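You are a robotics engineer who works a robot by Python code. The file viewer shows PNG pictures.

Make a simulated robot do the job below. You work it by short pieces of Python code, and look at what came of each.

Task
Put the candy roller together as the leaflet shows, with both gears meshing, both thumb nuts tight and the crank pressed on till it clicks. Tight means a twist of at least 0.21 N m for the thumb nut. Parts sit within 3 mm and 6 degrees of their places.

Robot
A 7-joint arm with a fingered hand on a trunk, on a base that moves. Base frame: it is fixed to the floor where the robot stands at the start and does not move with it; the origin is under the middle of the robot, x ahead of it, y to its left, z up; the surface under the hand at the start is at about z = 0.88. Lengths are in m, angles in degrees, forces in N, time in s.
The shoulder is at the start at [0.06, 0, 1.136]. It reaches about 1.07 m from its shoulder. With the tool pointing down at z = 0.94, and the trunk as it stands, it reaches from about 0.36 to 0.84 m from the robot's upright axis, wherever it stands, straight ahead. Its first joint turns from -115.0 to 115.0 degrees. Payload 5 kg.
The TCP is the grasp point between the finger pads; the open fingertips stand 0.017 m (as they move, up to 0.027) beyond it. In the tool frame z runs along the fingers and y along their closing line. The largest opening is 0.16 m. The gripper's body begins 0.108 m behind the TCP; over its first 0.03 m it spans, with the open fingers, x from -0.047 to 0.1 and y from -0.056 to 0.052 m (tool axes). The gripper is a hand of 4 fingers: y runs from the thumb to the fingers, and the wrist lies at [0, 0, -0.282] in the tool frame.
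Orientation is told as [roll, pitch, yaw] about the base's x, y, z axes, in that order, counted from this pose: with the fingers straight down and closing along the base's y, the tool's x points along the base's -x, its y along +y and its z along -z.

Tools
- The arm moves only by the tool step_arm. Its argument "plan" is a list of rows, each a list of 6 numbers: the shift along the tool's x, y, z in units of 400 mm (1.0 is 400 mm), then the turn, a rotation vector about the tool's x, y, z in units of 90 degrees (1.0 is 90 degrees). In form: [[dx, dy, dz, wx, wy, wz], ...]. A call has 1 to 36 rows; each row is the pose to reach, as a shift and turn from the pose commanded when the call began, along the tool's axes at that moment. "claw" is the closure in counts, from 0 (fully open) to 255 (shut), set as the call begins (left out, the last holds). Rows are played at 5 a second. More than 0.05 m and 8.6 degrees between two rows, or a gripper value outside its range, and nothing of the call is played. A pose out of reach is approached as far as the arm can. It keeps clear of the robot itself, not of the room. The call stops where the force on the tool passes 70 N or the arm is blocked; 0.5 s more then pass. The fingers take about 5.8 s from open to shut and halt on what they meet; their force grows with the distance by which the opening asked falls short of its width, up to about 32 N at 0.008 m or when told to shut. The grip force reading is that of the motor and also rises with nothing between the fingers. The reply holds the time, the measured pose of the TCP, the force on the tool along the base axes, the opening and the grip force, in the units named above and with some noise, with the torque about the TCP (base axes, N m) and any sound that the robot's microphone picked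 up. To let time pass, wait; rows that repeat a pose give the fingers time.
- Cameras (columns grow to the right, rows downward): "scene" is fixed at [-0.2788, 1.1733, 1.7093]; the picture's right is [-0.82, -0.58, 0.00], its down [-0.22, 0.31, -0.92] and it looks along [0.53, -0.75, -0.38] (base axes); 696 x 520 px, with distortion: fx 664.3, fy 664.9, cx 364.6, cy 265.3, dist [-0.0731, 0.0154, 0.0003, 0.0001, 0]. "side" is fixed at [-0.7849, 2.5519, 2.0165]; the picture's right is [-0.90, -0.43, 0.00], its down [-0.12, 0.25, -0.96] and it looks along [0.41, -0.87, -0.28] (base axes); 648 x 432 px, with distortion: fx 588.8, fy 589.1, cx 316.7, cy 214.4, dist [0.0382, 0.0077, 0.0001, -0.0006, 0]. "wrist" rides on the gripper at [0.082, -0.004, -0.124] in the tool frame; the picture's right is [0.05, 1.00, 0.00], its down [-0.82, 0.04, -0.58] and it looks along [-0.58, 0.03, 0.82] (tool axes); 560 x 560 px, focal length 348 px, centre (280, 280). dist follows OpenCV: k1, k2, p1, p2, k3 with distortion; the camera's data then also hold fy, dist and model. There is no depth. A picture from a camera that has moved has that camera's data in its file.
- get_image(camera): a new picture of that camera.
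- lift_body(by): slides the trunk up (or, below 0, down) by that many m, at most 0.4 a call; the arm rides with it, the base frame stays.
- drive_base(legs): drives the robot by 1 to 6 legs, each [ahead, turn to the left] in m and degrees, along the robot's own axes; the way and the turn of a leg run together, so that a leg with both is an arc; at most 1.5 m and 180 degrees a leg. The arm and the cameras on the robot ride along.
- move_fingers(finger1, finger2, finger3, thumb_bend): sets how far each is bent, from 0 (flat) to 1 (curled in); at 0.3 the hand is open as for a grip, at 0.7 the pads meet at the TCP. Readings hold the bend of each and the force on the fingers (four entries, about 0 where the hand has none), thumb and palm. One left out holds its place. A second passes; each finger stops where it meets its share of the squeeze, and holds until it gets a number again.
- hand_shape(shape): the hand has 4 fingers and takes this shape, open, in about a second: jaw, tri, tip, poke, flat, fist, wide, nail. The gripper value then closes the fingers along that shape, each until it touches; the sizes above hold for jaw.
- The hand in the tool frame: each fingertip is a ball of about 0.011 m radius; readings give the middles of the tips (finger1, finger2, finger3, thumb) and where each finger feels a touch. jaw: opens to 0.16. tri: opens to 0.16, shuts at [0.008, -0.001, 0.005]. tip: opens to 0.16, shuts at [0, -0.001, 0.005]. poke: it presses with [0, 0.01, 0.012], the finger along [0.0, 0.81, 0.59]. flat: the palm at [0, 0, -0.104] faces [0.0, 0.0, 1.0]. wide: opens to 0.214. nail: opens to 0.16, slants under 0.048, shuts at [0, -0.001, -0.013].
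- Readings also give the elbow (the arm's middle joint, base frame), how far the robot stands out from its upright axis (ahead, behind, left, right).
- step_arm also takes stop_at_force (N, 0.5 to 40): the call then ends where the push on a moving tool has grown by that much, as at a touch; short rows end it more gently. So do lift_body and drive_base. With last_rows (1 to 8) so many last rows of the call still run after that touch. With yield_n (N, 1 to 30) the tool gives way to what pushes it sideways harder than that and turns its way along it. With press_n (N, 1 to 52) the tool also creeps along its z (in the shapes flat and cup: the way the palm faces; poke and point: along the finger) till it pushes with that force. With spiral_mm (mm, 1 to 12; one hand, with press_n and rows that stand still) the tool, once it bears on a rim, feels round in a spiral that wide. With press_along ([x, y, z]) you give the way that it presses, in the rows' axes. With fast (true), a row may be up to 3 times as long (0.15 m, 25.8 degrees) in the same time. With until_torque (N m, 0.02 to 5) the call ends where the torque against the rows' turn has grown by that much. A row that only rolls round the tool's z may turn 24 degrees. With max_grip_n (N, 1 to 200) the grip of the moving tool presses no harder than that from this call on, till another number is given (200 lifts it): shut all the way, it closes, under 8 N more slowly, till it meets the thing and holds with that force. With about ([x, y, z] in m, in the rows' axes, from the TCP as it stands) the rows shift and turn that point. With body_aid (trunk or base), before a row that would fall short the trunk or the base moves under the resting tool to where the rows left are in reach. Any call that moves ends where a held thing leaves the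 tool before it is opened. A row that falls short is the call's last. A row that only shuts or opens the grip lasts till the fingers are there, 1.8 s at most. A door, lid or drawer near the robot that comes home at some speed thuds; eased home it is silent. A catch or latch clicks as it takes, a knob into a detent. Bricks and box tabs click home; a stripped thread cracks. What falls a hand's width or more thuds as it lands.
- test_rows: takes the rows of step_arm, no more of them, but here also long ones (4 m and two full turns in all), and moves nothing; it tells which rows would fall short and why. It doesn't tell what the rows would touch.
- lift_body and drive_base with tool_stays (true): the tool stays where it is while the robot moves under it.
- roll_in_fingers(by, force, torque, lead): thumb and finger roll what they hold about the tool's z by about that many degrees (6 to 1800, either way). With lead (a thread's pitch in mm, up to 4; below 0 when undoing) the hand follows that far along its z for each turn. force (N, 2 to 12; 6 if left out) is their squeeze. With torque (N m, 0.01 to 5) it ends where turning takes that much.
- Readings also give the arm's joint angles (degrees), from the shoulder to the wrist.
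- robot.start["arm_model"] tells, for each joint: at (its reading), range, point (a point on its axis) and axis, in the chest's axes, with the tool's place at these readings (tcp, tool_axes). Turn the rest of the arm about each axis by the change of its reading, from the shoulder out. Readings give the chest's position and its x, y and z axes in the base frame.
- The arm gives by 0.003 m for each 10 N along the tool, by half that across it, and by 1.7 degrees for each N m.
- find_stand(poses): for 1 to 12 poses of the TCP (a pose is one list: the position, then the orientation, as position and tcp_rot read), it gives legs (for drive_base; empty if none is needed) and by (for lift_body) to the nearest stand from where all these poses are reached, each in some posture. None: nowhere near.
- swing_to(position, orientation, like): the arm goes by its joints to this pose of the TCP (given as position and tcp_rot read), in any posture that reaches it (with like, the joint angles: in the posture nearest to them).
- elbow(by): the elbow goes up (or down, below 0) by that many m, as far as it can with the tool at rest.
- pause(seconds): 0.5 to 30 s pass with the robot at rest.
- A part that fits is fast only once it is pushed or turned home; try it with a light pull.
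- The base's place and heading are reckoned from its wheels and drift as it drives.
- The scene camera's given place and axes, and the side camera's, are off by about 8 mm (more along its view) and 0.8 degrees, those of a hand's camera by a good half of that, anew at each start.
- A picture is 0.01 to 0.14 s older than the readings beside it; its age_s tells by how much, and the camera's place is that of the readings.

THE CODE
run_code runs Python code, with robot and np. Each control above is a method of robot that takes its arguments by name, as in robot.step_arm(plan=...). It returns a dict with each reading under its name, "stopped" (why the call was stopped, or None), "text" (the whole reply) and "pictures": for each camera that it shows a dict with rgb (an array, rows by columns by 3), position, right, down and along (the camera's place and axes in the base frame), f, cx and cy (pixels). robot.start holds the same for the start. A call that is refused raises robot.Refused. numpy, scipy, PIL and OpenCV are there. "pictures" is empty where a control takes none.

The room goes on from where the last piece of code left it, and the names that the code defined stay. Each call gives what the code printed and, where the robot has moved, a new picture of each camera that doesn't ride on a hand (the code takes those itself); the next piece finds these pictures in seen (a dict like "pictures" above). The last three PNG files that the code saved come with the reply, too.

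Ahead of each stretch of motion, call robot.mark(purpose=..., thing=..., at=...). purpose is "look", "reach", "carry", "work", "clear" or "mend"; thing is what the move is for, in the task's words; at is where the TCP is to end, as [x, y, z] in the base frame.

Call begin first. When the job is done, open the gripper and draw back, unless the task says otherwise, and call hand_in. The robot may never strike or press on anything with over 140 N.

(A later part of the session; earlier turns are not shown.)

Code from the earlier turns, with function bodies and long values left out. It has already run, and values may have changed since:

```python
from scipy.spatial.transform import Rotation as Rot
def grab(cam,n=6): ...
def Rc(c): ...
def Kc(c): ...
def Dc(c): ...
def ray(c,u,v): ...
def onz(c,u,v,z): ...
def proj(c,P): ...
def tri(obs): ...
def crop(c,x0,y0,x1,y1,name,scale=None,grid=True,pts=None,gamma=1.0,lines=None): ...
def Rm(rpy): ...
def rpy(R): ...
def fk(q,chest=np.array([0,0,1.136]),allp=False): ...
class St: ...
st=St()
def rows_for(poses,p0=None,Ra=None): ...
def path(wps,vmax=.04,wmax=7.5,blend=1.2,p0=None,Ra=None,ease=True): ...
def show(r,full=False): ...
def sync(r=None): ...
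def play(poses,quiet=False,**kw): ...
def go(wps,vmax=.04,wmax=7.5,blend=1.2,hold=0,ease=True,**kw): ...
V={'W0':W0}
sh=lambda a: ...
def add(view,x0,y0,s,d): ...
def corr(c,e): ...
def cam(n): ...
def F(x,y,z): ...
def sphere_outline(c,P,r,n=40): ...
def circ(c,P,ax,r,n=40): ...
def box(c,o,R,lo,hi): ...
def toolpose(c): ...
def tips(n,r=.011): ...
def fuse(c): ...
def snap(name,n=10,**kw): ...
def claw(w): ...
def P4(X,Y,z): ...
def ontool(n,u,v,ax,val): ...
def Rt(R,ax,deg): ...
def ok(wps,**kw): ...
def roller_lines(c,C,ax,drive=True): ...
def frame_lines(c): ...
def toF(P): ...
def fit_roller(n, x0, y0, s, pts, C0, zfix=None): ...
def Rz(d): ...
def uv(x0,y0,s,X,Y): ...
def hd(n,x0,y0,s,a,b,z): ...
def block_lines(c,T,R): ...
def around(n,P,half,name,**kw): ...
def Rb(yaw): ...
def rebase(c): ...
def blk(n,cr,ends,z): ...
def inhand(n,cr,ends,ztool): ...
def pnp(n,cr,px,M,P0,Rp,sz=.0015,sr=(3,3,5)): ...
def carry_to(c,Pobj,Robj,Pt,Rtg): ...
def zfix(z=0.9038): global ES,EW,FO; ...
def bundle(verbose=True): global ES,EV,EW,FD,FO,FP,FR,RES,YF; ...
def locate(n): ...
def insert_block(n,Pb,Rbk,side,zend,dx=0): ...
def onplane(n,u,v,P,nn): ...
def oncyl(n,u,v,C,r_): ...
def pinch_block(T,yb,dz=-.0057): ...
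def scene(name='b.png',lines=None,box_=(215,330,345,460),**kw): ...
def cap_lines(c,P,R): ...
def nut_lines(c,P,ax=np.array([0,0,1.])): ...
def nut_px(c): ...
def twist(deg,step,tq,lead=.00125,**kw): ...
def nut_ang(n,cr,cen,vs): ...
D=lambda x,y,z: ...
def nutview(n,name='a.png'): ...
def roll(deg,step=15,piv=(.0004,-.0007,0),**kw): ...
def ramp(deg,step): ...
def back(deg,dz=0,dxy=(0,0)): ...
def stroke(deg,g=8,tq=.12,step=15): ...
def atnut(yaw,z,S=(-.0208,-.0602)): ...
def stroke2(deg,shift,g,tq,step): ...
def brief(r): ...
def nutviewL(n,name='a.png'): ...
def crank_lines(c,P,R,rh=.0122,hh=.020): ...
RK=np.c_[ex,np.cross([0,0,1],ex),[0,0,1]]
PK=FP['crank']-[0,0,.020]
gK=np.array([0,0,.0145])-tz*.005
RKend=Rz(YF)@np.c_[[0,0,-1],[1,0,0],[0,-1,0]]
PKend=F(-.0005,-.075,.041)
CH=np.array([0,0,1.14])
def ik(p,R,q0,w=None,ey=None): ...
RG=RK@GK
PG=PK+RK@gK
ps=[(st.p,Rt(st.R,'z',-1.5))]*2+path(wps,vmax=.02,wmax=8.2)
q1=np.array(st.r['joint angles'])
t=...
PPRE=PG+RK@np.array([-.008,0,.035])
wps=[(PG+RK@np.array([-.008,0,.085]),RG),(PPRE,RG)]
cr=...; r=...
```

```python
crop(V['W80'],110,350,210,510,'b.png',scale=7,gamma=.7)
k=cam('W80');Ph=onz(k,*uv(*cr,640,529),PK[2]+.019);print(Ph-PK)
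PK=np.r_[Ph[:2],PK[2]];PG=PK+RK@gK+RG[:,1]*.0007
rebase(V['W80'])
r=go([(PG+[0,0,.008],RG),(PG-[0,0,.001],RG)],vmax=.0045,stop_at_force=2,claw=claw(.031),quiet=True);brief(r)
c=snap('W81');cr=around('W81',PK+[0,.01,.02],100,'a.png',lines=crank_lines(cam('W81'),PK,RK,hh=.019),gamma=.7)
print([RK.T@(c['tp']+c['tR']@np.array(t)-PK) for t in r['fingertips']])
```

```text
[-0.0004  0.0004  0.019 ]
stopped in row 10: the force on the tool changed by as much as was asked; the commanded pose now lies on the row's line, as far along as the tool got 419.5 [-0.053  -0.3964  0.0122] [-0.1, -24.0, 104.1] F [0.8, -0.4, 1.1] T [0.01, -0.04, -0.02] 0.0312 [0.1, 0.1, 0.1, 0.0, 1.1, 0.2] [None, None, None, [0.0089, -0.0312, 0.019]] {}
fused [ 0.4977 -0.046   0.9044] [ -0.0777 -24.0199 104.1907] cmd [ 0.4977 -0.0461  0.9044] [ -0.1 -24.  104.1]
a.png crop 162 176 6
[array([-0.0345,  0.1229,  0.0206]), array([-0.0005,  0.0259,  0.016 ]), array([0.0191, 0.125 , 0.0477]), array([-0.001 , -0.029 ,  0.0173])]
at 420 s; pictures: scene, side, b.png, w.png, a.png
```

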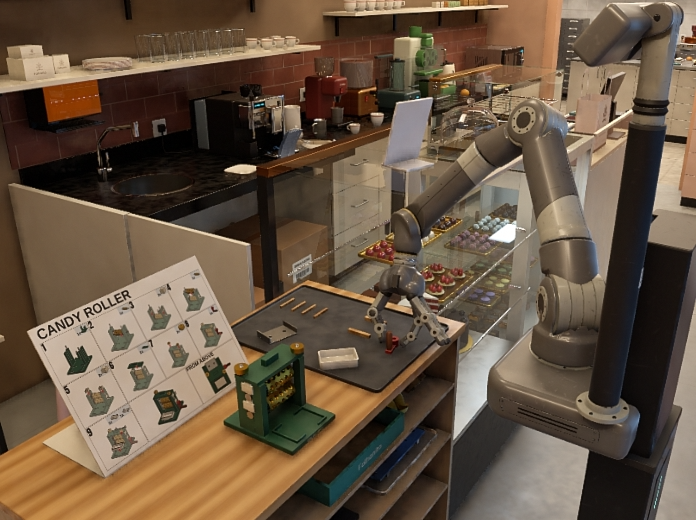

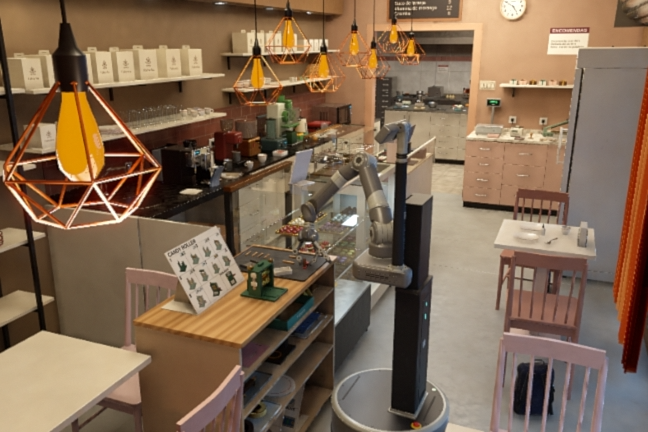

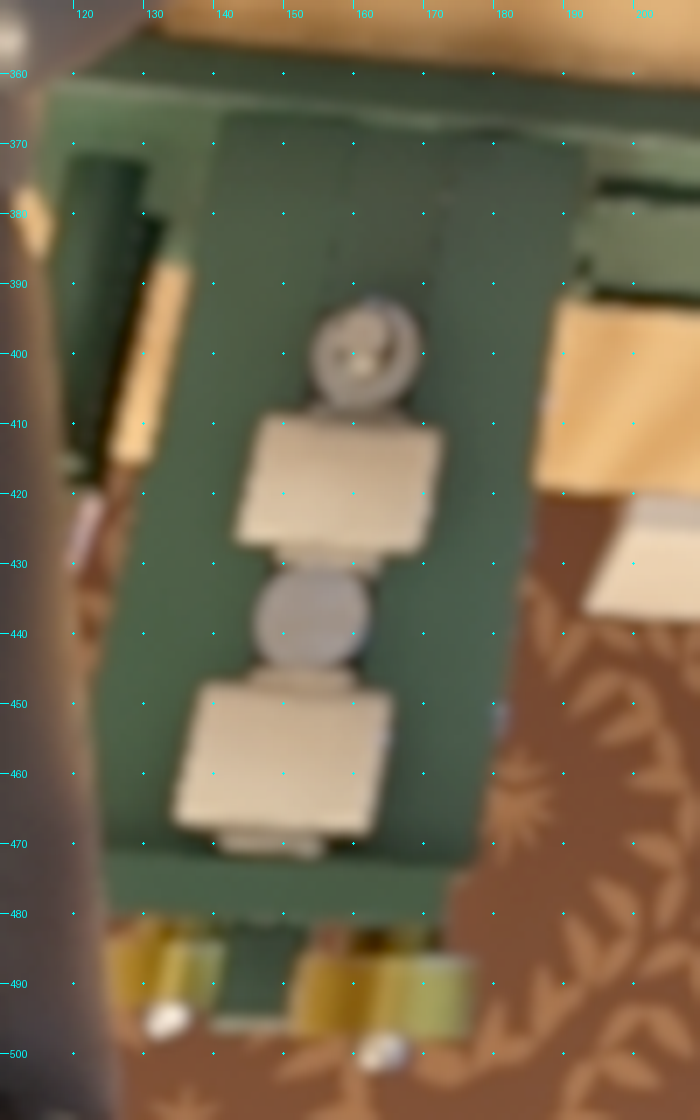

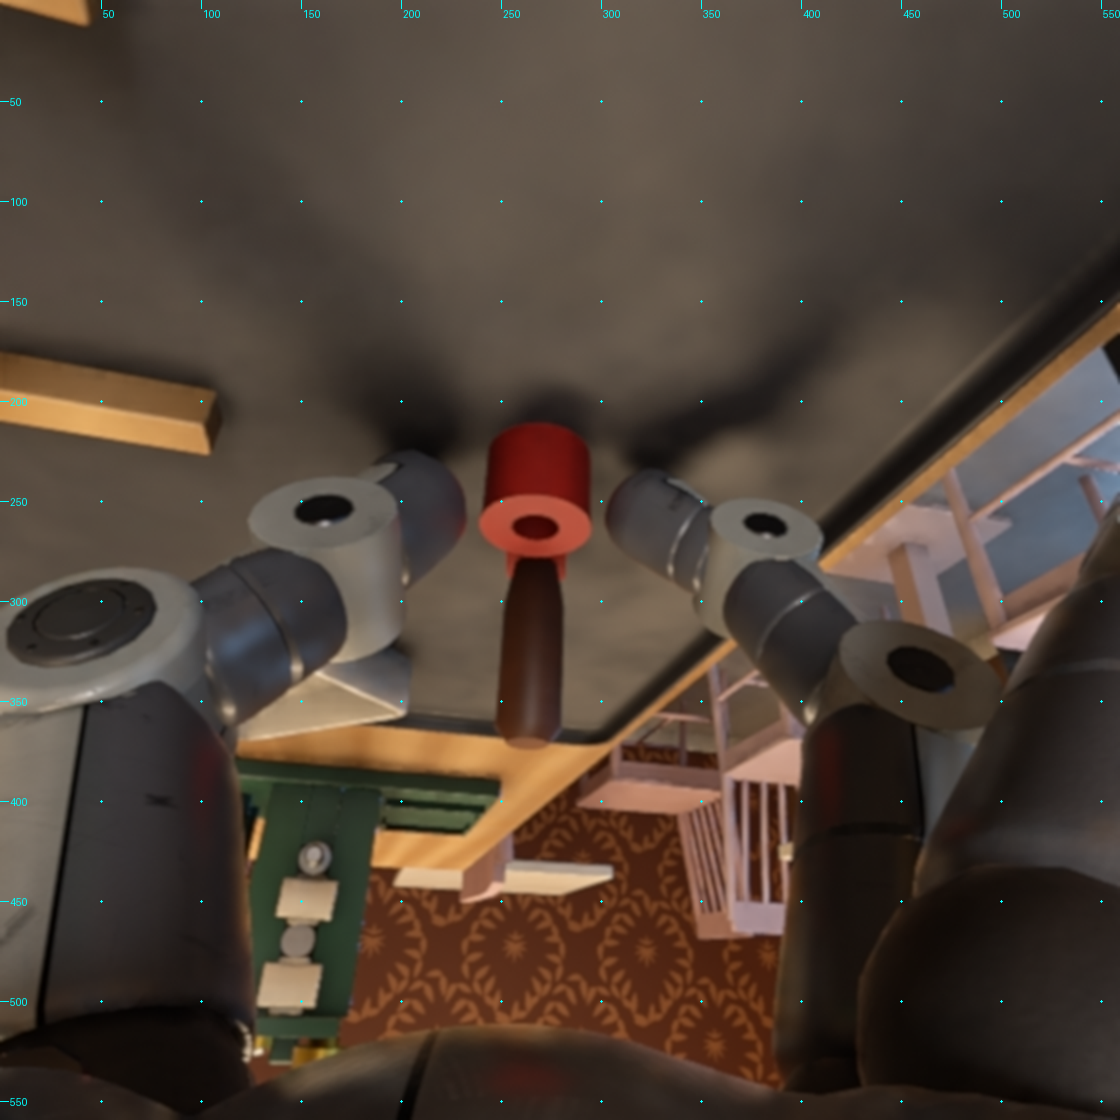

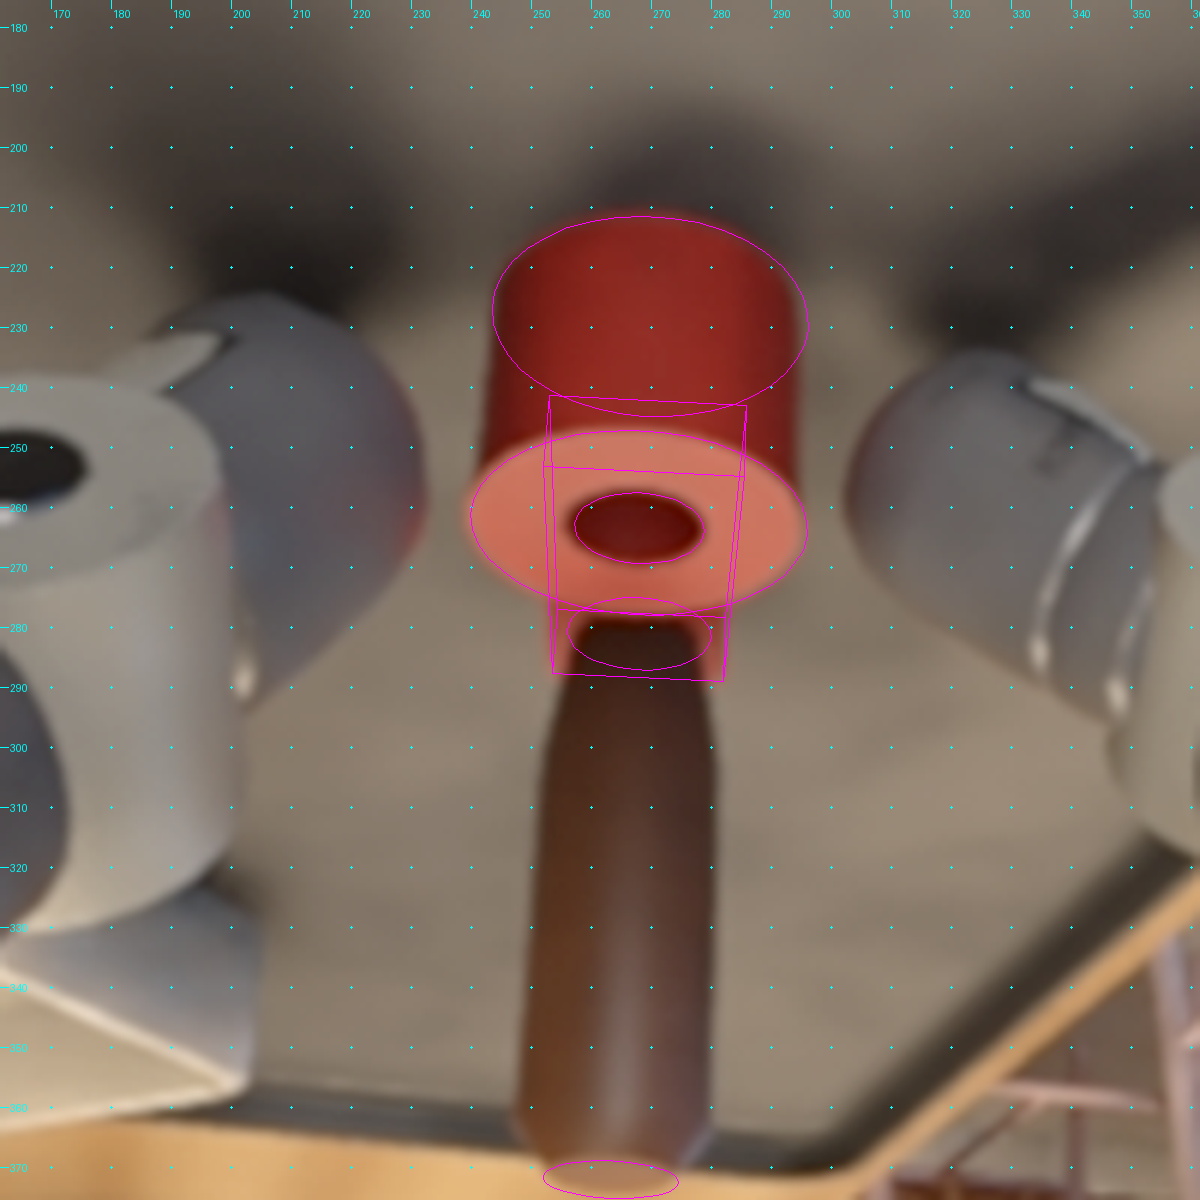

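```python
rebase(V['W81']);pg=st.p+RK[:,0]*.001-[0,0,.001]
robot.mark(purpose='reach',thing='crank',at=pg.tolist())
r=play([(pg,st.R)]*4,claw=255,max_grip_n=20,quiet=True);brief(r)
if r['finger_force']>8 and r['grip_width']>.012:
    robot.mark(purpose='carry',thing='crank',at=(PKend+RKend@gK).tolist())
    r=go([(pg+[0,0,.035],st.R)],vmax=.008,quiet=True);brief(r)
c=snap('W82')
c1=V['W81'];RKt=c1['tR'].T@RK;PKt=c1['tR'].T@(PK-pg);print(PKt)
def held(n): c=V[n];return c['tp']+c['tR']@PKt,c['tR']@RKt
cr=around('W82',c['tp']+[0,.01,.002],100,'a.png',lines=crank_lines(cam('W82'),*held('W82'),hh=.019),gamma=.7)
```

```text
None 420.8 [-0.0553 -0.3942  0.0117] [-0.3, -24.0, 104.2] F [1.6, 0.7, 2.0] T [0.0, -0.08, 0.01] 0.0191 [0.0, 16.6, 0.1, 0.0, 19.7, 0.0] [None, [0.0027, 0.0119, 0.0045], None, [0.0029, -0.014, 0.0049]] {'mean force': [0.59, 0.42, 2.6]}
None 422.3 [-0.0547 -0.3952  0.0452] [-0.2, -23.9, 104.1] F [0.1, 0.1, -1.2] T [-0.04, -0.01, 0.0] 0.019 [0.1, 17.2, 0.0, 0.0, 17.5, 0.0] [None, [0.0018, 0.0112, 0.004], None, [0.0021, -0.012, 0.0023]] {}
fused [ 0.4963 -0.0444  0.9384] [ -0.1252 -23.9567 104.1158] cmd [ 0.4974 -0.0451  0.9384] [ -0.0777 -24.0199 104.1907]
[0.0069 0.0005 0.0194]
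a.png crop 160 180 6
at 422 s; pictures: scene, side, w.png, a.png
```

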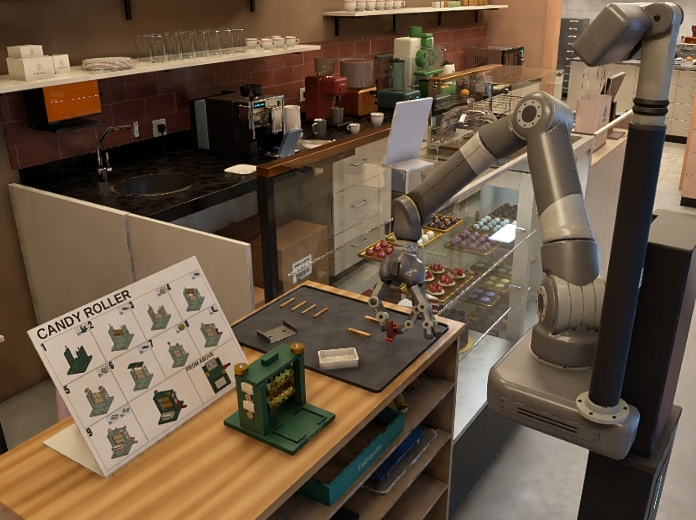

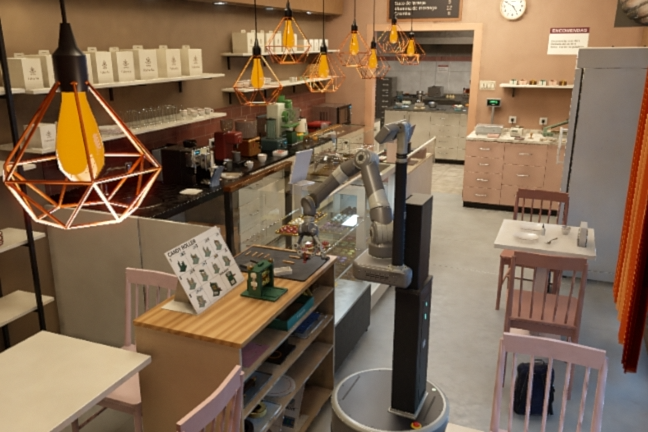

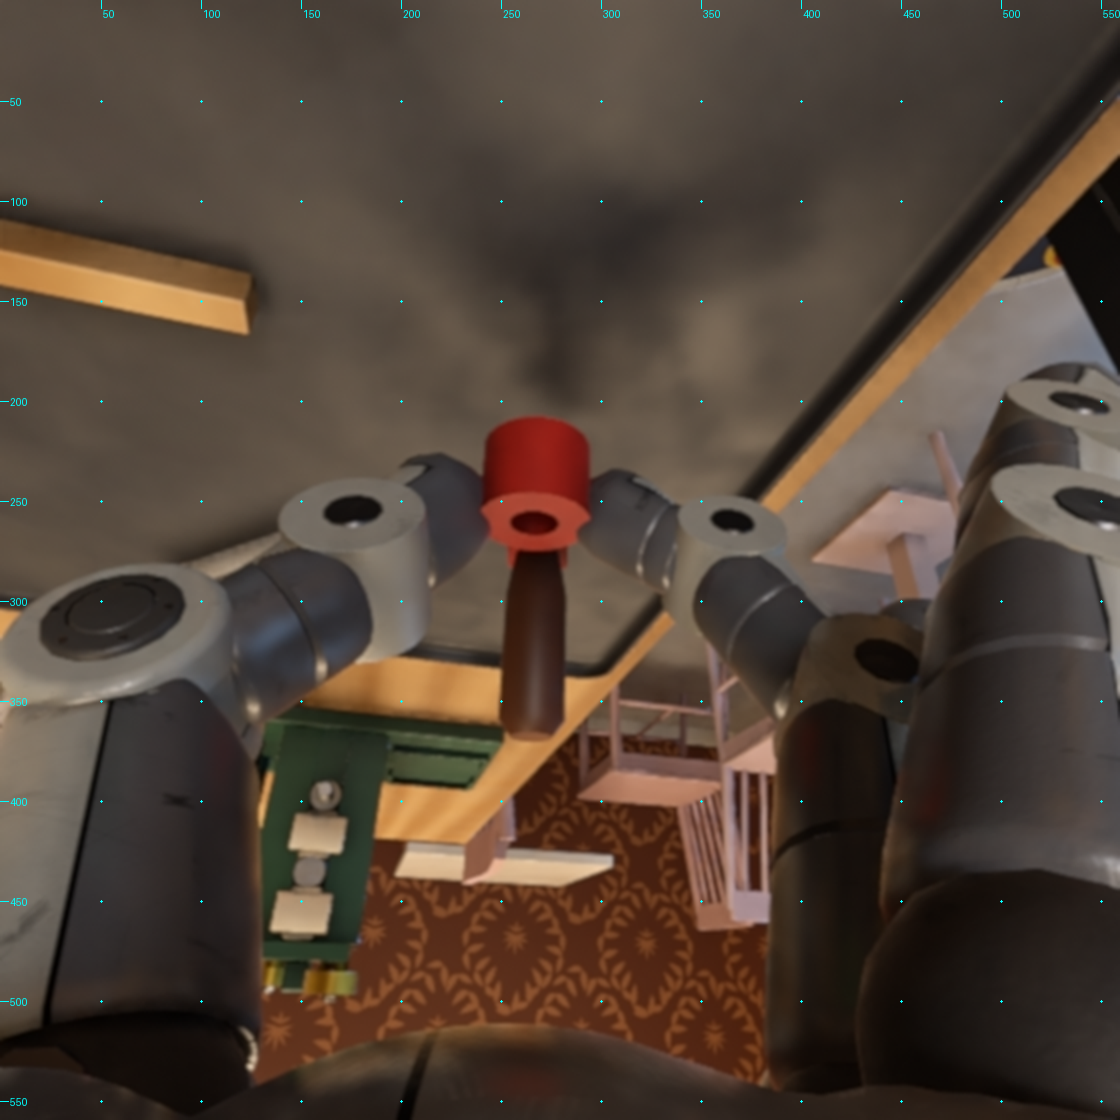

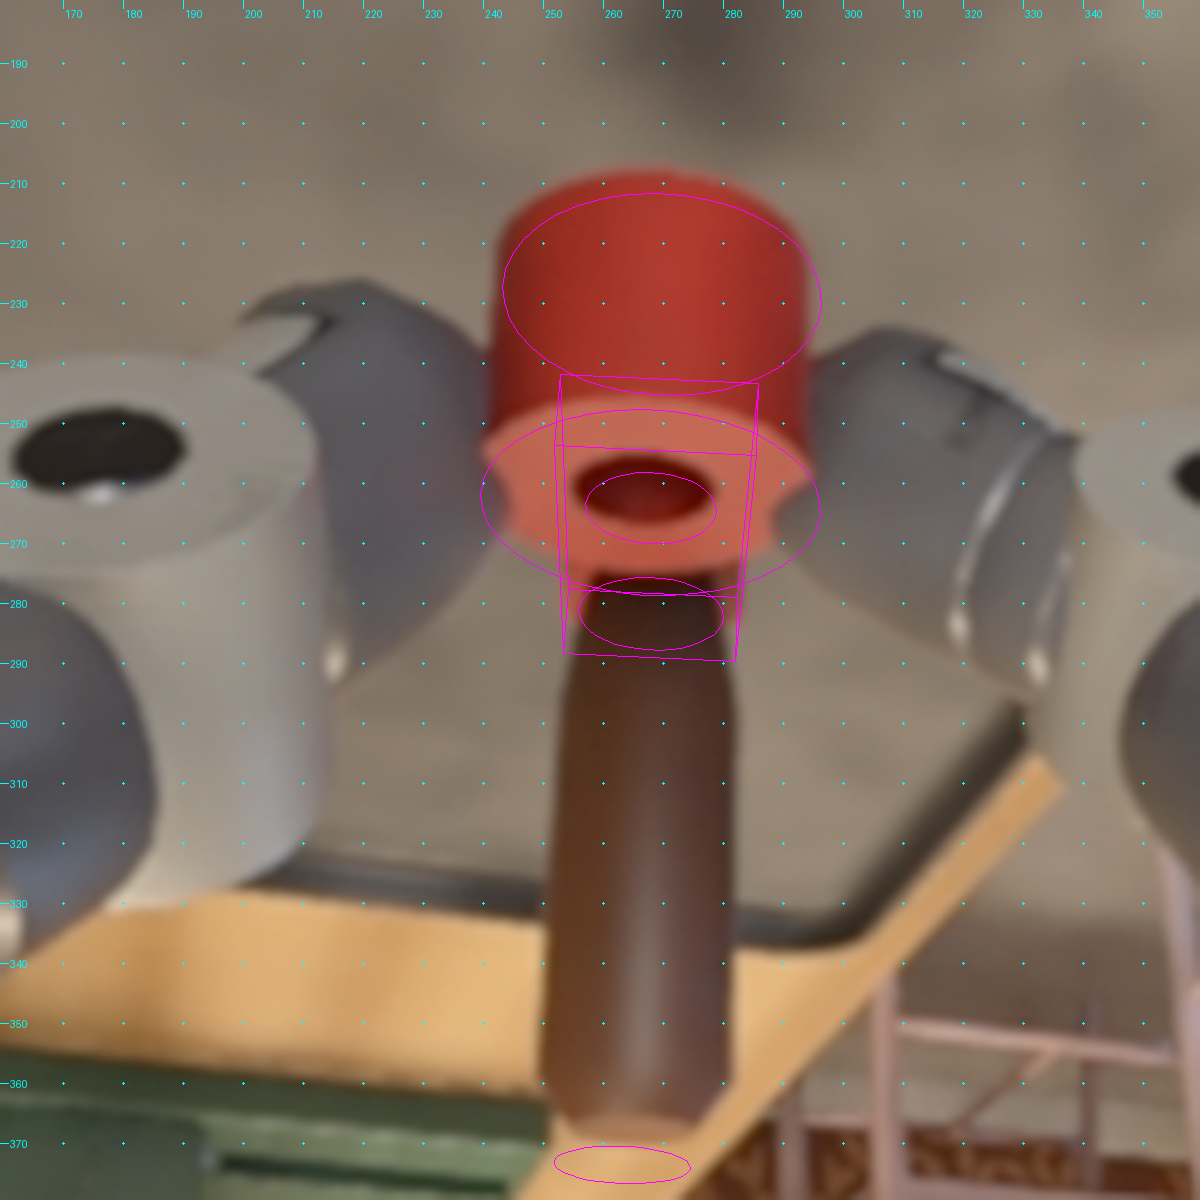

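```python
def simq(q,ps,W=np.ones(7)):
    q=np.array(q,float);out=[]
    for p,R in ps:
        for it in range(3):
            def e(q): P,Rq=fk(q,CH);return np.r_[p-P,Rot.from_matrix(R@Rq.T).as_rotvec()]
            e0=e(q);J=np.array([(e0-e(q+np.eye(7)[i]*.01))/.01 for i in range(7)]).T
            q=q+W*(np.linalg.pinv(J*W)@e0)
        out.append(q.copy())
    return out
print(simq(V['W78']['r']['joint angles'],ps)[-1].round(),V['W79']['r']['joint angles'])
pp=path([(PG+RK@np.array([-.008,0,.085]),RG),(PPRE,RG)],p0=V['W79']['tp'],Ra=V['W79']['tR'],vmax=.01)
print(simq([44.1,24.9,55.3,105.4,-29.1,82.4,127.8],pp)[-1].round(),V['W80']['r']['joint angles'])
rebase(V['W82'])
RKt=Rot.from_euler('y',0,degrees=True).as_matrix()@RKt
def lean(tilt,az,roll):  # tool z leans toward azimuth az (deg from +y, ccw) by tilt; roll = yaw
    a=Rz(az)@np.array([1,0,0]);return Rot.from_rotvec(a*tilt,degrees=True).as_matrix()@Rm([0,0,roll])
print(rpy(lean(24,14.4,104.4)),rpy(lean(66,2.45,-87.55)))
RE=RKend@RKt.T;PE=PKend-RE@PKt;print(PE,rpy(RE))
ez=RKend[:,2]
wps=[([.497,-.02,1.0],lean(27,13,-240)),([.51,.07,1.04],lean(42,8,-178)),([.53,.16,1.0],lean(60,4,-108)),(PE+ez*.04+[0,0,.002],lean(63.5,2.45,-87.55))]
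pp=path(wps,vmax=.02,wmax=8);Q=simq(st.r['joint angles'],pp);print(len(pp))
for (p,R),q in list(zip(pp,Q))[::2]+[(pp[-1],Q[-1])]:
    pts=fk(q,CH,True)[2];print(p.round(3),q.round(),'el',pts[3].round(2),'wr',pts[5].round(2),'idle z',round(min((p+R@[s*.03,.11,0])[2] for s in(1,-1)),3))
```

```text
[ 55.  74. 104. 104. -93. 117. 154.] [55.1, 75.4, 105.1, 105.4, -94.1, 118.1, 155.4]
[ 55.  35.  44. 112. -20.  62. 137.] [55.0, 34.7, 43.8, 112.3, -19.8, 62.7, 136.1]
[  0.  -24.  104.4] [  0.    66.   -87.55]
[0.5369 0.2568 0.9348] [ -0.7186  65.9788 -88.1392]
27
[ 0.496 -0.042  0.944] [ 54.  33.  44. 114. -17.  62. 135.] el [ 0.22 -0.17  1.45] wr [ 0.52 -0.15  1.2 ] idle z 0.931
[ 0.497 -0.028  0.979] [ 58.  31.  49. 113. -17.  67. 125.] el [ 0.2  -0.17  1.46] wr [ 0.52 -0.15  1.23] idle z 0.956
[ 0.498 -0.011  1.004] [ 61.  30.  54. 113. -16.  69. 114.] el [ 0.19 -0.17  1.46] wr [ 0.52 -0.14  1.25] idle z 0.969
[0.501 0.011 1.014] [ 65.  33.  60. 114. -15.  67. 102.] el [ 0.18 -0.19  1.46] wr [ 0.52 -0.14  1.25] idle z 0.963
[0.505 0.033 1.023] [ 68.  36.  66. 114. -16.  67.  90.] el [ 0.18 -0.21  1.44] wr [ 0.52 -0.13  1.25] idle z 0.959
[0.508 0.054 1.033] [ 69.  41.  70. 113. -18.  68.  79.] el [ 0.19 -0.23  1.42] wr [ 0.53 -0.12  1.25] idle z 0.961
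[0.511 0.075 1.037] [ 69.  47.  74. 113. -21.  67.  68.] el [ 0.2  -0.26  1.4 ] wr [ 0.53 -0.11  1.24] idle z 0.962
[0.515 0.094 1.029] [ 70.  53.  77. 115. -23.  61.  58.] el [ 0.2  -0.28  1.37] wr [ 0.53 -0.11  1.22] idle z 0.947
[0.52  0.114 1.021] [ 70.  60.  79. 116. -26.  57.  48.] el [ 0.21 -0.3   1.33] wr [ 0.53 -0.1   1.2 ] idle z 0.937
[0.524 0.133 1.012] [ 69.  67.  81. 116. -30.  56.  36.] el [ 0.23 -0.32  1.28] wr [ 0.53 -0.1   1.18] idle z 0.934
[0.528 0.152 1.003] [ 67.  75.  82. 114. -34.  56.  24.] el [ 0.24 -0.33  1.24] wr [ 0.54 -0.09  1.15] idle z 0.937
[0.532 0.175 0.984] [ 65.  80.  81. 114. -38.  53.  14.] el [ 0.26 -0.33  1.2 ] wr [ 0.55 -0.07  1.12] idle z 0.932
[0.536 0.201 0.955] [ 62.  86.  80. 114. -42.  49.   7.] el [ 0.27 -0.32  1.16] wr [ 0.55 -0.05  1.09] idle z 0.918
[0.539 0.217 0.937] [ 61.  89.  79. 113. -44.  47.   3.] el [ 0.28 -0.32  1.14] wr [ 0.55 -0.04  1.06] idle z 0.91
[0.539 0.217 0.937] [ 61.  89.  79. 113. -44.  47.   3.] el [ 0.28 -0.32  1.14] wr [ 0.55 -0.04  1.06] idle z 0.91
at 422 s; pictures: none, as the robot has not moved
```

```python
qn=np.array(st.r['joint angles'])
def top(p,R,q):
    best=max([ik(p,R,q,ey=e)[0] for e in np.linspace(-.15,.15,13)],key=lambda q:fk(q,CH,True)[2][3][2]);return best
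qt=top(st.p,st.R,qn);Q=simq(qt,pp);print('elbow up first',qt.round(),Q[-1].round(),fk(Q[-1],CH,True)[2][3])
pL,RL=np.array([.497,-.03,1.01]),lean(25,14,-250)
q1=simq(qn,path([(pL,RL)],vmax=.01))[-1]
for ey in(0,-.07):
    q2,_=ik(PE+ez*.07+[0,0,.06],lean(63.5,2.45,-87.55),np.array([0,43,0,113,54,82,-88.]),ey=ey);print(q1.round(),q2.round())
    for t in np.linspace(0,1,11):
        P,R,pts=fk(q1+(q2-q1)*t,CH,True);print(round(t,1),P.round(3),R[:,2].round(2),'idle',(P+R@[.03,.11,0]).round(2),(P+R@[-.03,.11,0]).round(2),'cam',(P+R@[.1,0,-.13]).round(2),'el',pts[3].round(2),'wr',pts[5].round(2))
```

```text
elbow up first [ 22.  26.   5. 114.   5.  65. 115.] [ 45.  57.  51. 113.  21.  48. -51.] [ 0.3211 -0.2191  1.3274]
[ 58.  27.  49. 112. -16.  72. 128.] [ -2.  36. -11. 113.  44.  93. -87.]
0.0 [ 0.497 -0.03   1.01 ] [-0.1   0.41 -0.91] idle [ 0.4  -0.09  0.99] [ 0.38 -0.04  1.02] cam [ 0.54 -0.17  1.09] el [ 0.19 -0.15  1.47] wr [ 0.53 -0.15  1.27]
0.1 [0.489 0.    1.003] [-0.15  0.49 -0.86] idle [ 0.42 -0.08  0.97] [ 0.38 -0.04  1.  ] cam [ 0.57 -0.13  1.07] el [ 0.21 -0.14  1.47] wr [ 0.53 -0.14  1.24]
0.2 [0.484 0.029 0.998] [-0.19  0.57 -0.8 ] idle [ 0.44 -0.06  0.95] [ 0.39 -0.04  0.97] cam [ 0.58 -0.09  1.05] el [ 0.22 -0.14  1.47] wr [ 0.54 -0.13  1.22]
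0.3 [0.481 0.056 0.995] [-0.22  0.63 -0.74] idle [ 0.46 -0.03  0.92] [ 0.41 -0.02  0.95] cam [ 0.6  -0.04  1.05] el [ 0.24 -0.12  1.46] wr [ 0.54 -0.12  1.2 ]
0.4 [0.481 0.081 0.993] [-0.23  0.69 -0.69] idle [0.49 0.   0.91] [ 0.44 -0.    0.93] cam [ 0.61 -0.    1.06] el [ 0.26 -0.11  1.46] wr [ 0.55 -0.11  1.19]
0.5 [0.484 0.103 0.992] [-0.23  0.74 -0.63] idle [0.53 0.04 0.91] [0.47 0.03 0.91] cam [0.61 0.03 1.07] el [ 0.27 -0.1   1.45] wr [ 0.55 -0.11  1.17]
0.6 [0.489 0.124 0.992] [-0.21  0.79 -0.58] idle [0.56 0.08 0.91] [0.5  0.06 0.9 ] cam [0.61 0.06 1.09] el [ 0.28 -0.08  1.45] wr [ 0.55 -0.1   1.16]
0.7 [0.498 0.143 0.992] [-0.18  0.82 -0.54] idle [0.59 0.12 0.93] [0.54 0.09 0.9 ] cam [0.6  0.08 1.11] el [ 0.29 -0.06  1.44] wr [ 0.55 -0.09  1.14]
0.8 [0.51  0.159 0.992] [-0.14  0.85 -0.5 ] idle [0.62 0.15 0.95] [0.58 0.12 0.91] cam [0.58 0.1  1.12] el [ 0.3  -0.04  1.44] wr [ 0.55 -0.08  1.13]
0.9 [0.524 0.174 0.993] [-0.1   0.88 -0.47] idle [0.64 0.18 0.98] [0.62 0.15 0.93] cam [0.57 0.11 1.14] el [ 0.31 -0.02  1.44] wr [ 0.55 -0.07  1.13]
1.0 [0.54  0.187 0.995] [-0.04  0.89 -0.45] idle [0.65 0.2  1.02] [0.65 0.18 0.97] cam [0.54 0.12 1.14] el [ 0.32 -0.    1.43] wr [ 0.55 -0.07  1.12]
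[ 58.  27.  49. 112. -16.  72. 128.] [ 18.  36.  12. 113.  40.  80. -77.]
0.0 [ 0.497 -0.03   1.01 ] [-0.1   0.41 -0.91] idle [ 0.4  -0.09  0.99] [ 0.38 -0.04  1.02] cam [ 0.54 -0.17  1.09] el [ 0.19 -0.15  1.47] wr [ 0.53 -0.15  1.27]
0.1 [ 0.495 -0.002  1.006] [-0.13  0.49 -0.86] idle [ 0.42 -0.08  0.97] [ 0.39 -0.04  1.  ] cam [ 0.57 -0.13  1.07] el [ 0.2  -0.15  1.47] wr [ 0.53 -0.14  1.25]
0.2 [0.494 0.026 1.004] [-0.15  0.56 -0.82] idle [ 0.45 -0.06  0.95] [ 0.4  -0.04  0.98] cam [ 0.59 -0.09  1.07] el [ 0.22 -0.14  1.47] wr [ 0.54 -0.13  1.23]
0.3 [0.495 0.052 1.002] [-0.16  0.62 -0.77] idle [ 0.48 -0.04  0.93] [ 0.43 -0.03  0.95] cam [ 0.61 -0.05  1.07] el [ 0.23 -0.14  1.46] wr [ 0.54 -0.12  1.22]
0.4 [0.497 0.076 1.001] [-0.16  0.68 -0.71] idle [ 0.51 -0.    0.92] [ 0.46 -0.01  0.93] cam [ 0.62 -0.01  1.08] el [ 0.24 -0.13  1.46] wr [ 0.54 -0.12  1.2 ]
0.5 [0.5   0.099 1.001] [-0.16  0.73 -0.66] idle [0.55 0.04 0.92] [0.49 0.02 0.92] cam [0.62 0.03 1.09] el [ 0.25 -0.12  1.45] wr [ 0.55 -0.11  1.19]
0.6 [0.505 0.12  1.   ] [-0.15  0.78 -0.61] idle [0.58 0.08 0.93] [0.53 0.05 0.91] cam [0.61 0.06 1.11] el [ 0.27 -0.12  1.45] wr [ 0.55 -0.1   1.17]
0.7 [0.512 0.139 1.   ] [-0.13  0.81 -0.56] idle [0.61 0.11 0.94] [0.56 0.09 0.91] cam [0.6  0.08 1.12] el [ 0.28 -0.11  1.44] wr [ 0.55 -0.09  1.16]
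0.8 [0.52  0.157 0.999] [-0.11  0.85 -0.52] idle [0.63 0.15 0.96] [0.6  0.12 0.92] cam [0.59 0.1  1.14] el [ 0.29 -0.09  1.44] wr [ 0.55 -0.08  1.15]
0.9 [0.529 0.173 0.997] [-0.08  0.87 -0.48] idle [0.64 0.18 0.99] [0.63 0.15 0.94] cam [0.57 0.11 1.14] el [ 0.3  -0.08  1.44] wr [ 0.55 -0.07  1.13]
1.0 [0.54  0.187 0.995] [-0.04  0.89 -0.45] idle [0.65 0.2  1.02] [0.65 0.18 0.97] cam [0.54 0.12 1.14] el [ 0.31 -0.07  1.43] wr [ 0.55 -0.07  1.12]
at 422 s; pictures: none, as the robot has not moved
```

```python
robot.mark(purpose='carry',thing='crank',at=PE.tolist())
r=robot.elbow(by=.06);st.r=r;brief(r);print(r['joint angles'],r['elbow'])
c=snap('W83');rebase(c)
wps=[([.497,-.02,1.0],lean(27,13,-240)),([.51,.07,1.05],lean(42,8,-178)),([.53,.16,1.01],lean(60,4,-108)),(PE+ez*.04+[0,0,.004],lean(63.5,2.45,-87.55))]
pp=path(wps,vmax=.02,wmax=8);Q=simq(st.r['joint angles'],pp);el=fk(Q[-1],CH,True)[2][3];print(el)
cr=around('W83',c['tp']+[0,.01,.002],100,'b.png',lines=crank_lines(cam('W83'),*held('W83'),hh=.019),gamma=.7)
if el[2]>1.30 and r['finger_force']>10 and ok(wps,vmax=.02,wmax=8):
    r=play(pp,quiet=True);brief(r);print(r['joint angles'],r['elbow'])
    c=snap('W84');crop(c,160,130,360,400,'a.png',scale=5,lines=crank_lines(cam('W84'),*held('W84'),hh=.019),gamma=.7)
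```

```text
None 423.3 [-0.0534 -0.3939  0.0452] [0.0, -24.0, 104.2] F [0.0, -0.5, -0.7] T [-0.08, -0.02, 0.03] 0.019 [0.0, 16.9, 0.0, 0.1, 17.5, 0.0] [None, [0.0017, 0.0108, 0.0041], None, [0.0018, -0.0123, 0.0033]] {'out of reach, approached as far as the arm can': 'row 1'}
[42.1, 28.7, 28.1, 113.8, -7.1, 62.0, 126.9] [0.2331, -0.13, 1.4608]
fused [ 0.4967 -0.0433  0.9385] [ -0.1043 -24.0216 104.2084] cmd [ 0.4963 -0.0444  0.9384] [ -0.1252 -23.9567 104.1158]
[ 0.2976 -0.2977  1.2187]
b.png crop 160 180 6
at 423 s; pictures: scene, side, w.png, b.png
```

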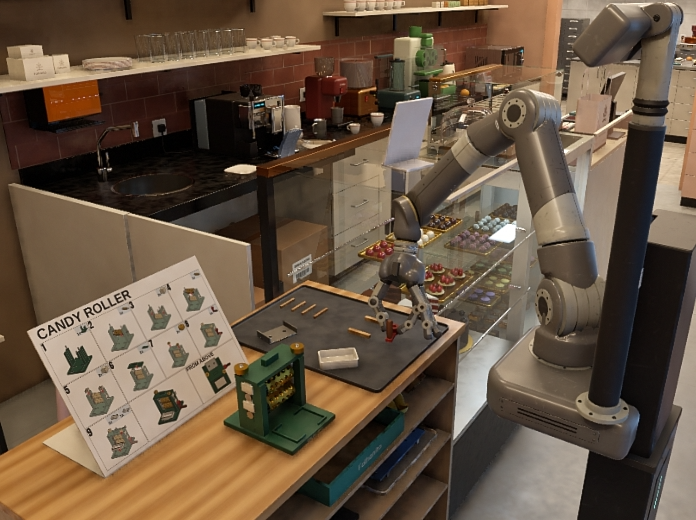

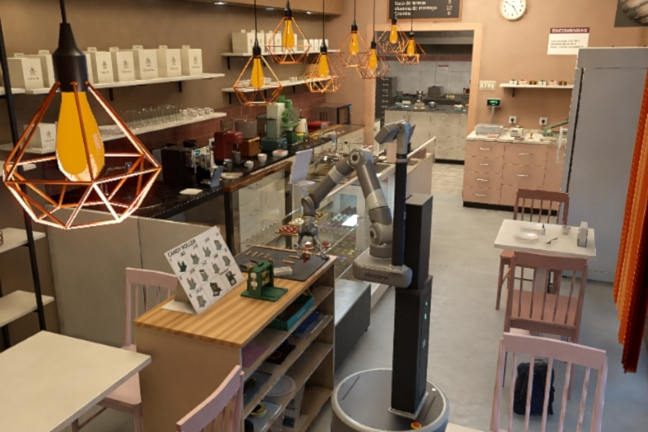

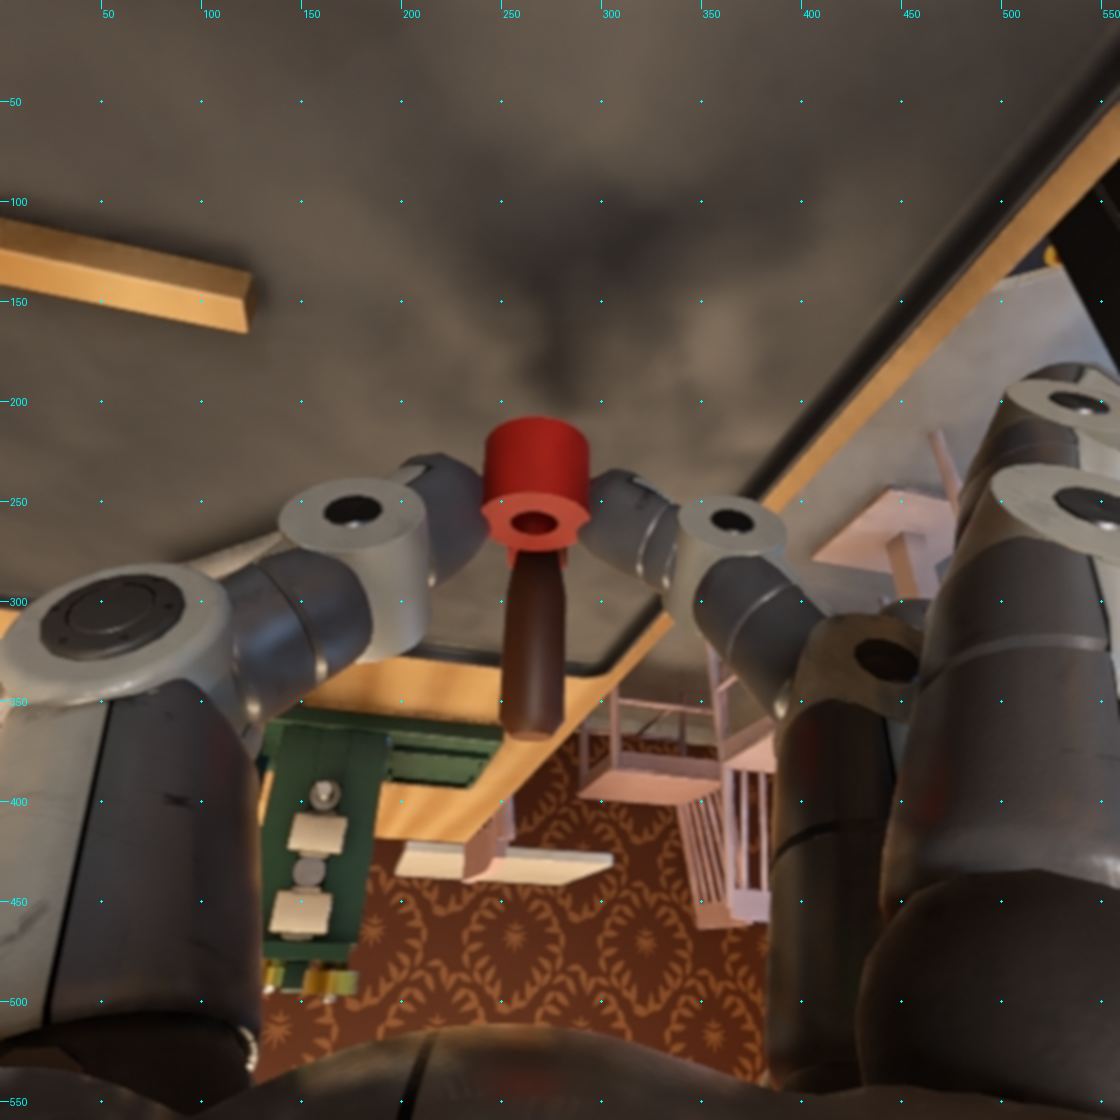

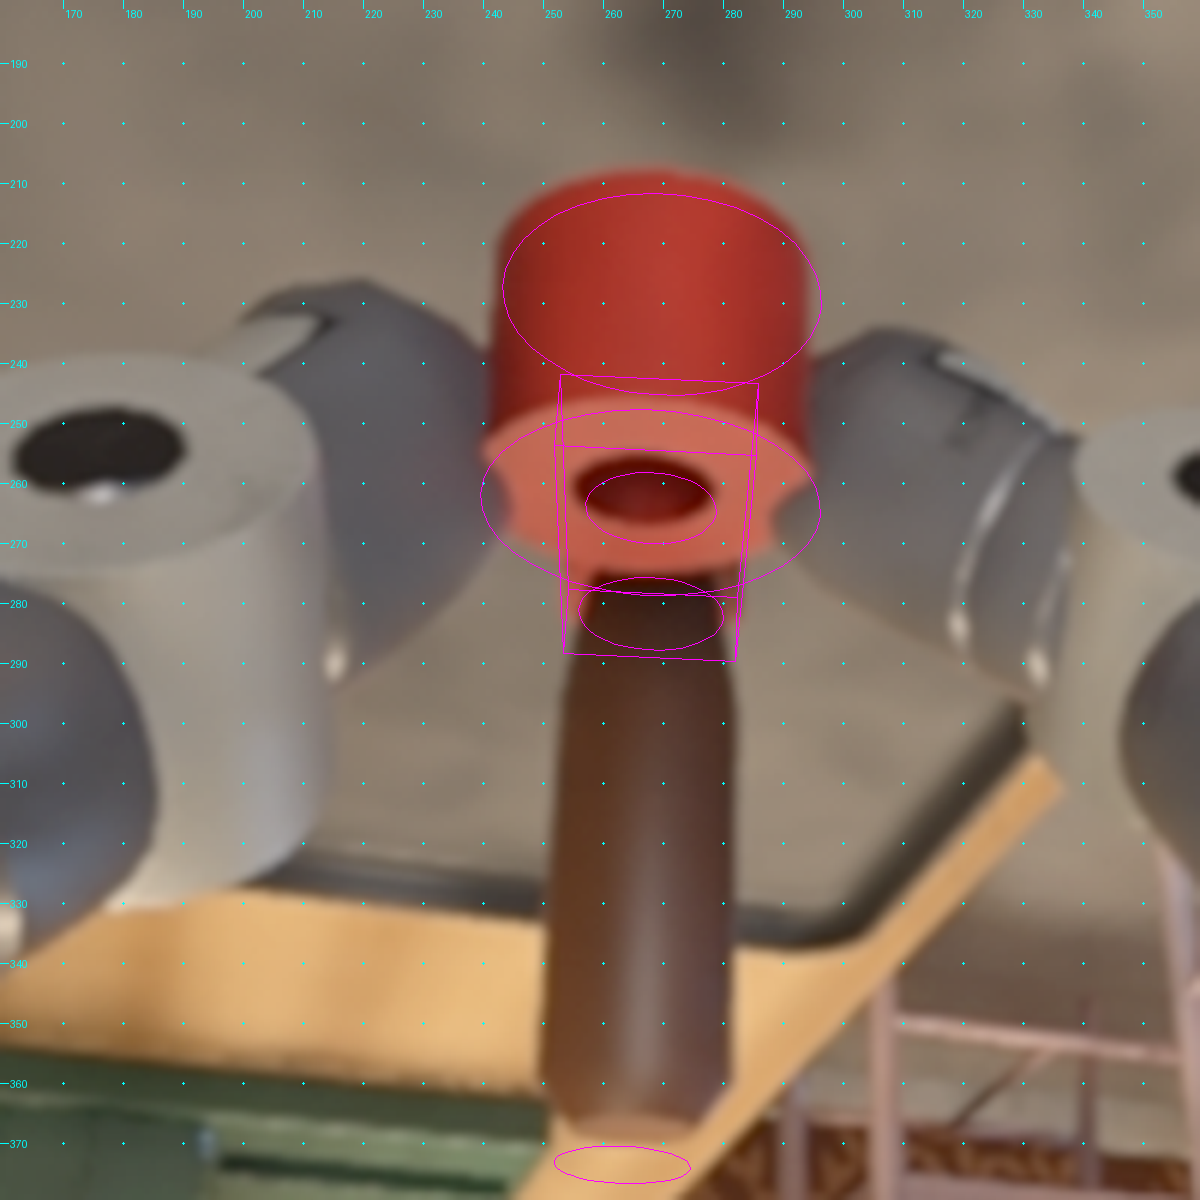

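```python
qn=np.array(st.r['joint angles'])
pL,RL=np.array([.497,-.02,1.06]),lean(27,13,-240)
q1=simq(qn,path([(pL,RL)],vmax=.01))[-1]
RE=lean(63.5,2.45,-87.55);pS=PE+ez*.045+[0,0,.105]
q2,_=ik(pS,RE,np.array([0,43,0,113,54,82,-88.]),ey=-.03);print(q1.round(),q2.round())
lo=[]
for t in np.linspace(0,1,21):
    P,R,pts=fk(q1+(q2-q1)*t,CH,True);lo.append([min((P+R@[s*.03,.11,0])[2] for s in(1,-1)),max((P+R@np.array(x))[1] for x in[(.03,.11,0),(.1,0,-.11),(.02,0,.03)]),pts[5][1]])
lo=np.array(lo);print(lo.min(0),lo.max(0))
if lo[:,0].min()>.945 and ok([(pL,RL)]):
    r=go([(pL,RL)],vmax=.025,quiet=True);brief(r)
    r=robot.swing_to(position=pS.tolist(),orientation=rpy(RE).tolist(),like=q2.tolist());sync(r);brief(r);print(r['joint angles'],r['elbow'])
    c=snap('W84');crop(c,160,130,360,400,'a.png',scale=5,lines=crank_lines(cam('W84'),*held('W84'),hh=.019),gamma=.7)
```

```text
[ 48.  18.  36. 109.  -8.  81. 108.] [  8.  30.   4. 114.  42.  85. -76.]
[ 0.9594 -0.022  -0.1447] [ 1.0324  0.2475 -0.0402]
every row is in reach
None 425.1 [-0.0537 -0.3707  0.1653] [-8.6, -25.7, 122.1] F [-0.5, -0.6, -1.6] T [-0.02, 0.01, 0.01] 0.019 [0.0, 17.0, 0.0, 0.0, 17.4, 0.1] [None, [0.0016, 0.011, 0.0039], None, [0.0021, -0.0114, 0.0032]] {}
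None 431.5 [-0.0017 -0.1404  0.1484] [0.3, 63.6, -87.2] F [1.2, -0.6, -0.3] T [0.0, -0.02, -0.02] 0.019 [0.1, 17.2, 0.1, 0.0, 17.5, 0.1] [None, [0.002, 0.0114, 0.0032], None, [0.0018, -0.0114, 0.0023]] {}
[10.3, 29.6, 6.6, 113.9, 41.9, 83.8, -75.1] [0.2839, -0.0362, 1.4583]
fused [0.5387 0.212  1.0402] [  0.4568  63.6087 -87.0487] cmd [0.5381 0.2119 1.0406] [  0.3  63.6 -87.2]
at 431 s; pictures: scene, side, w.png, a.png
```

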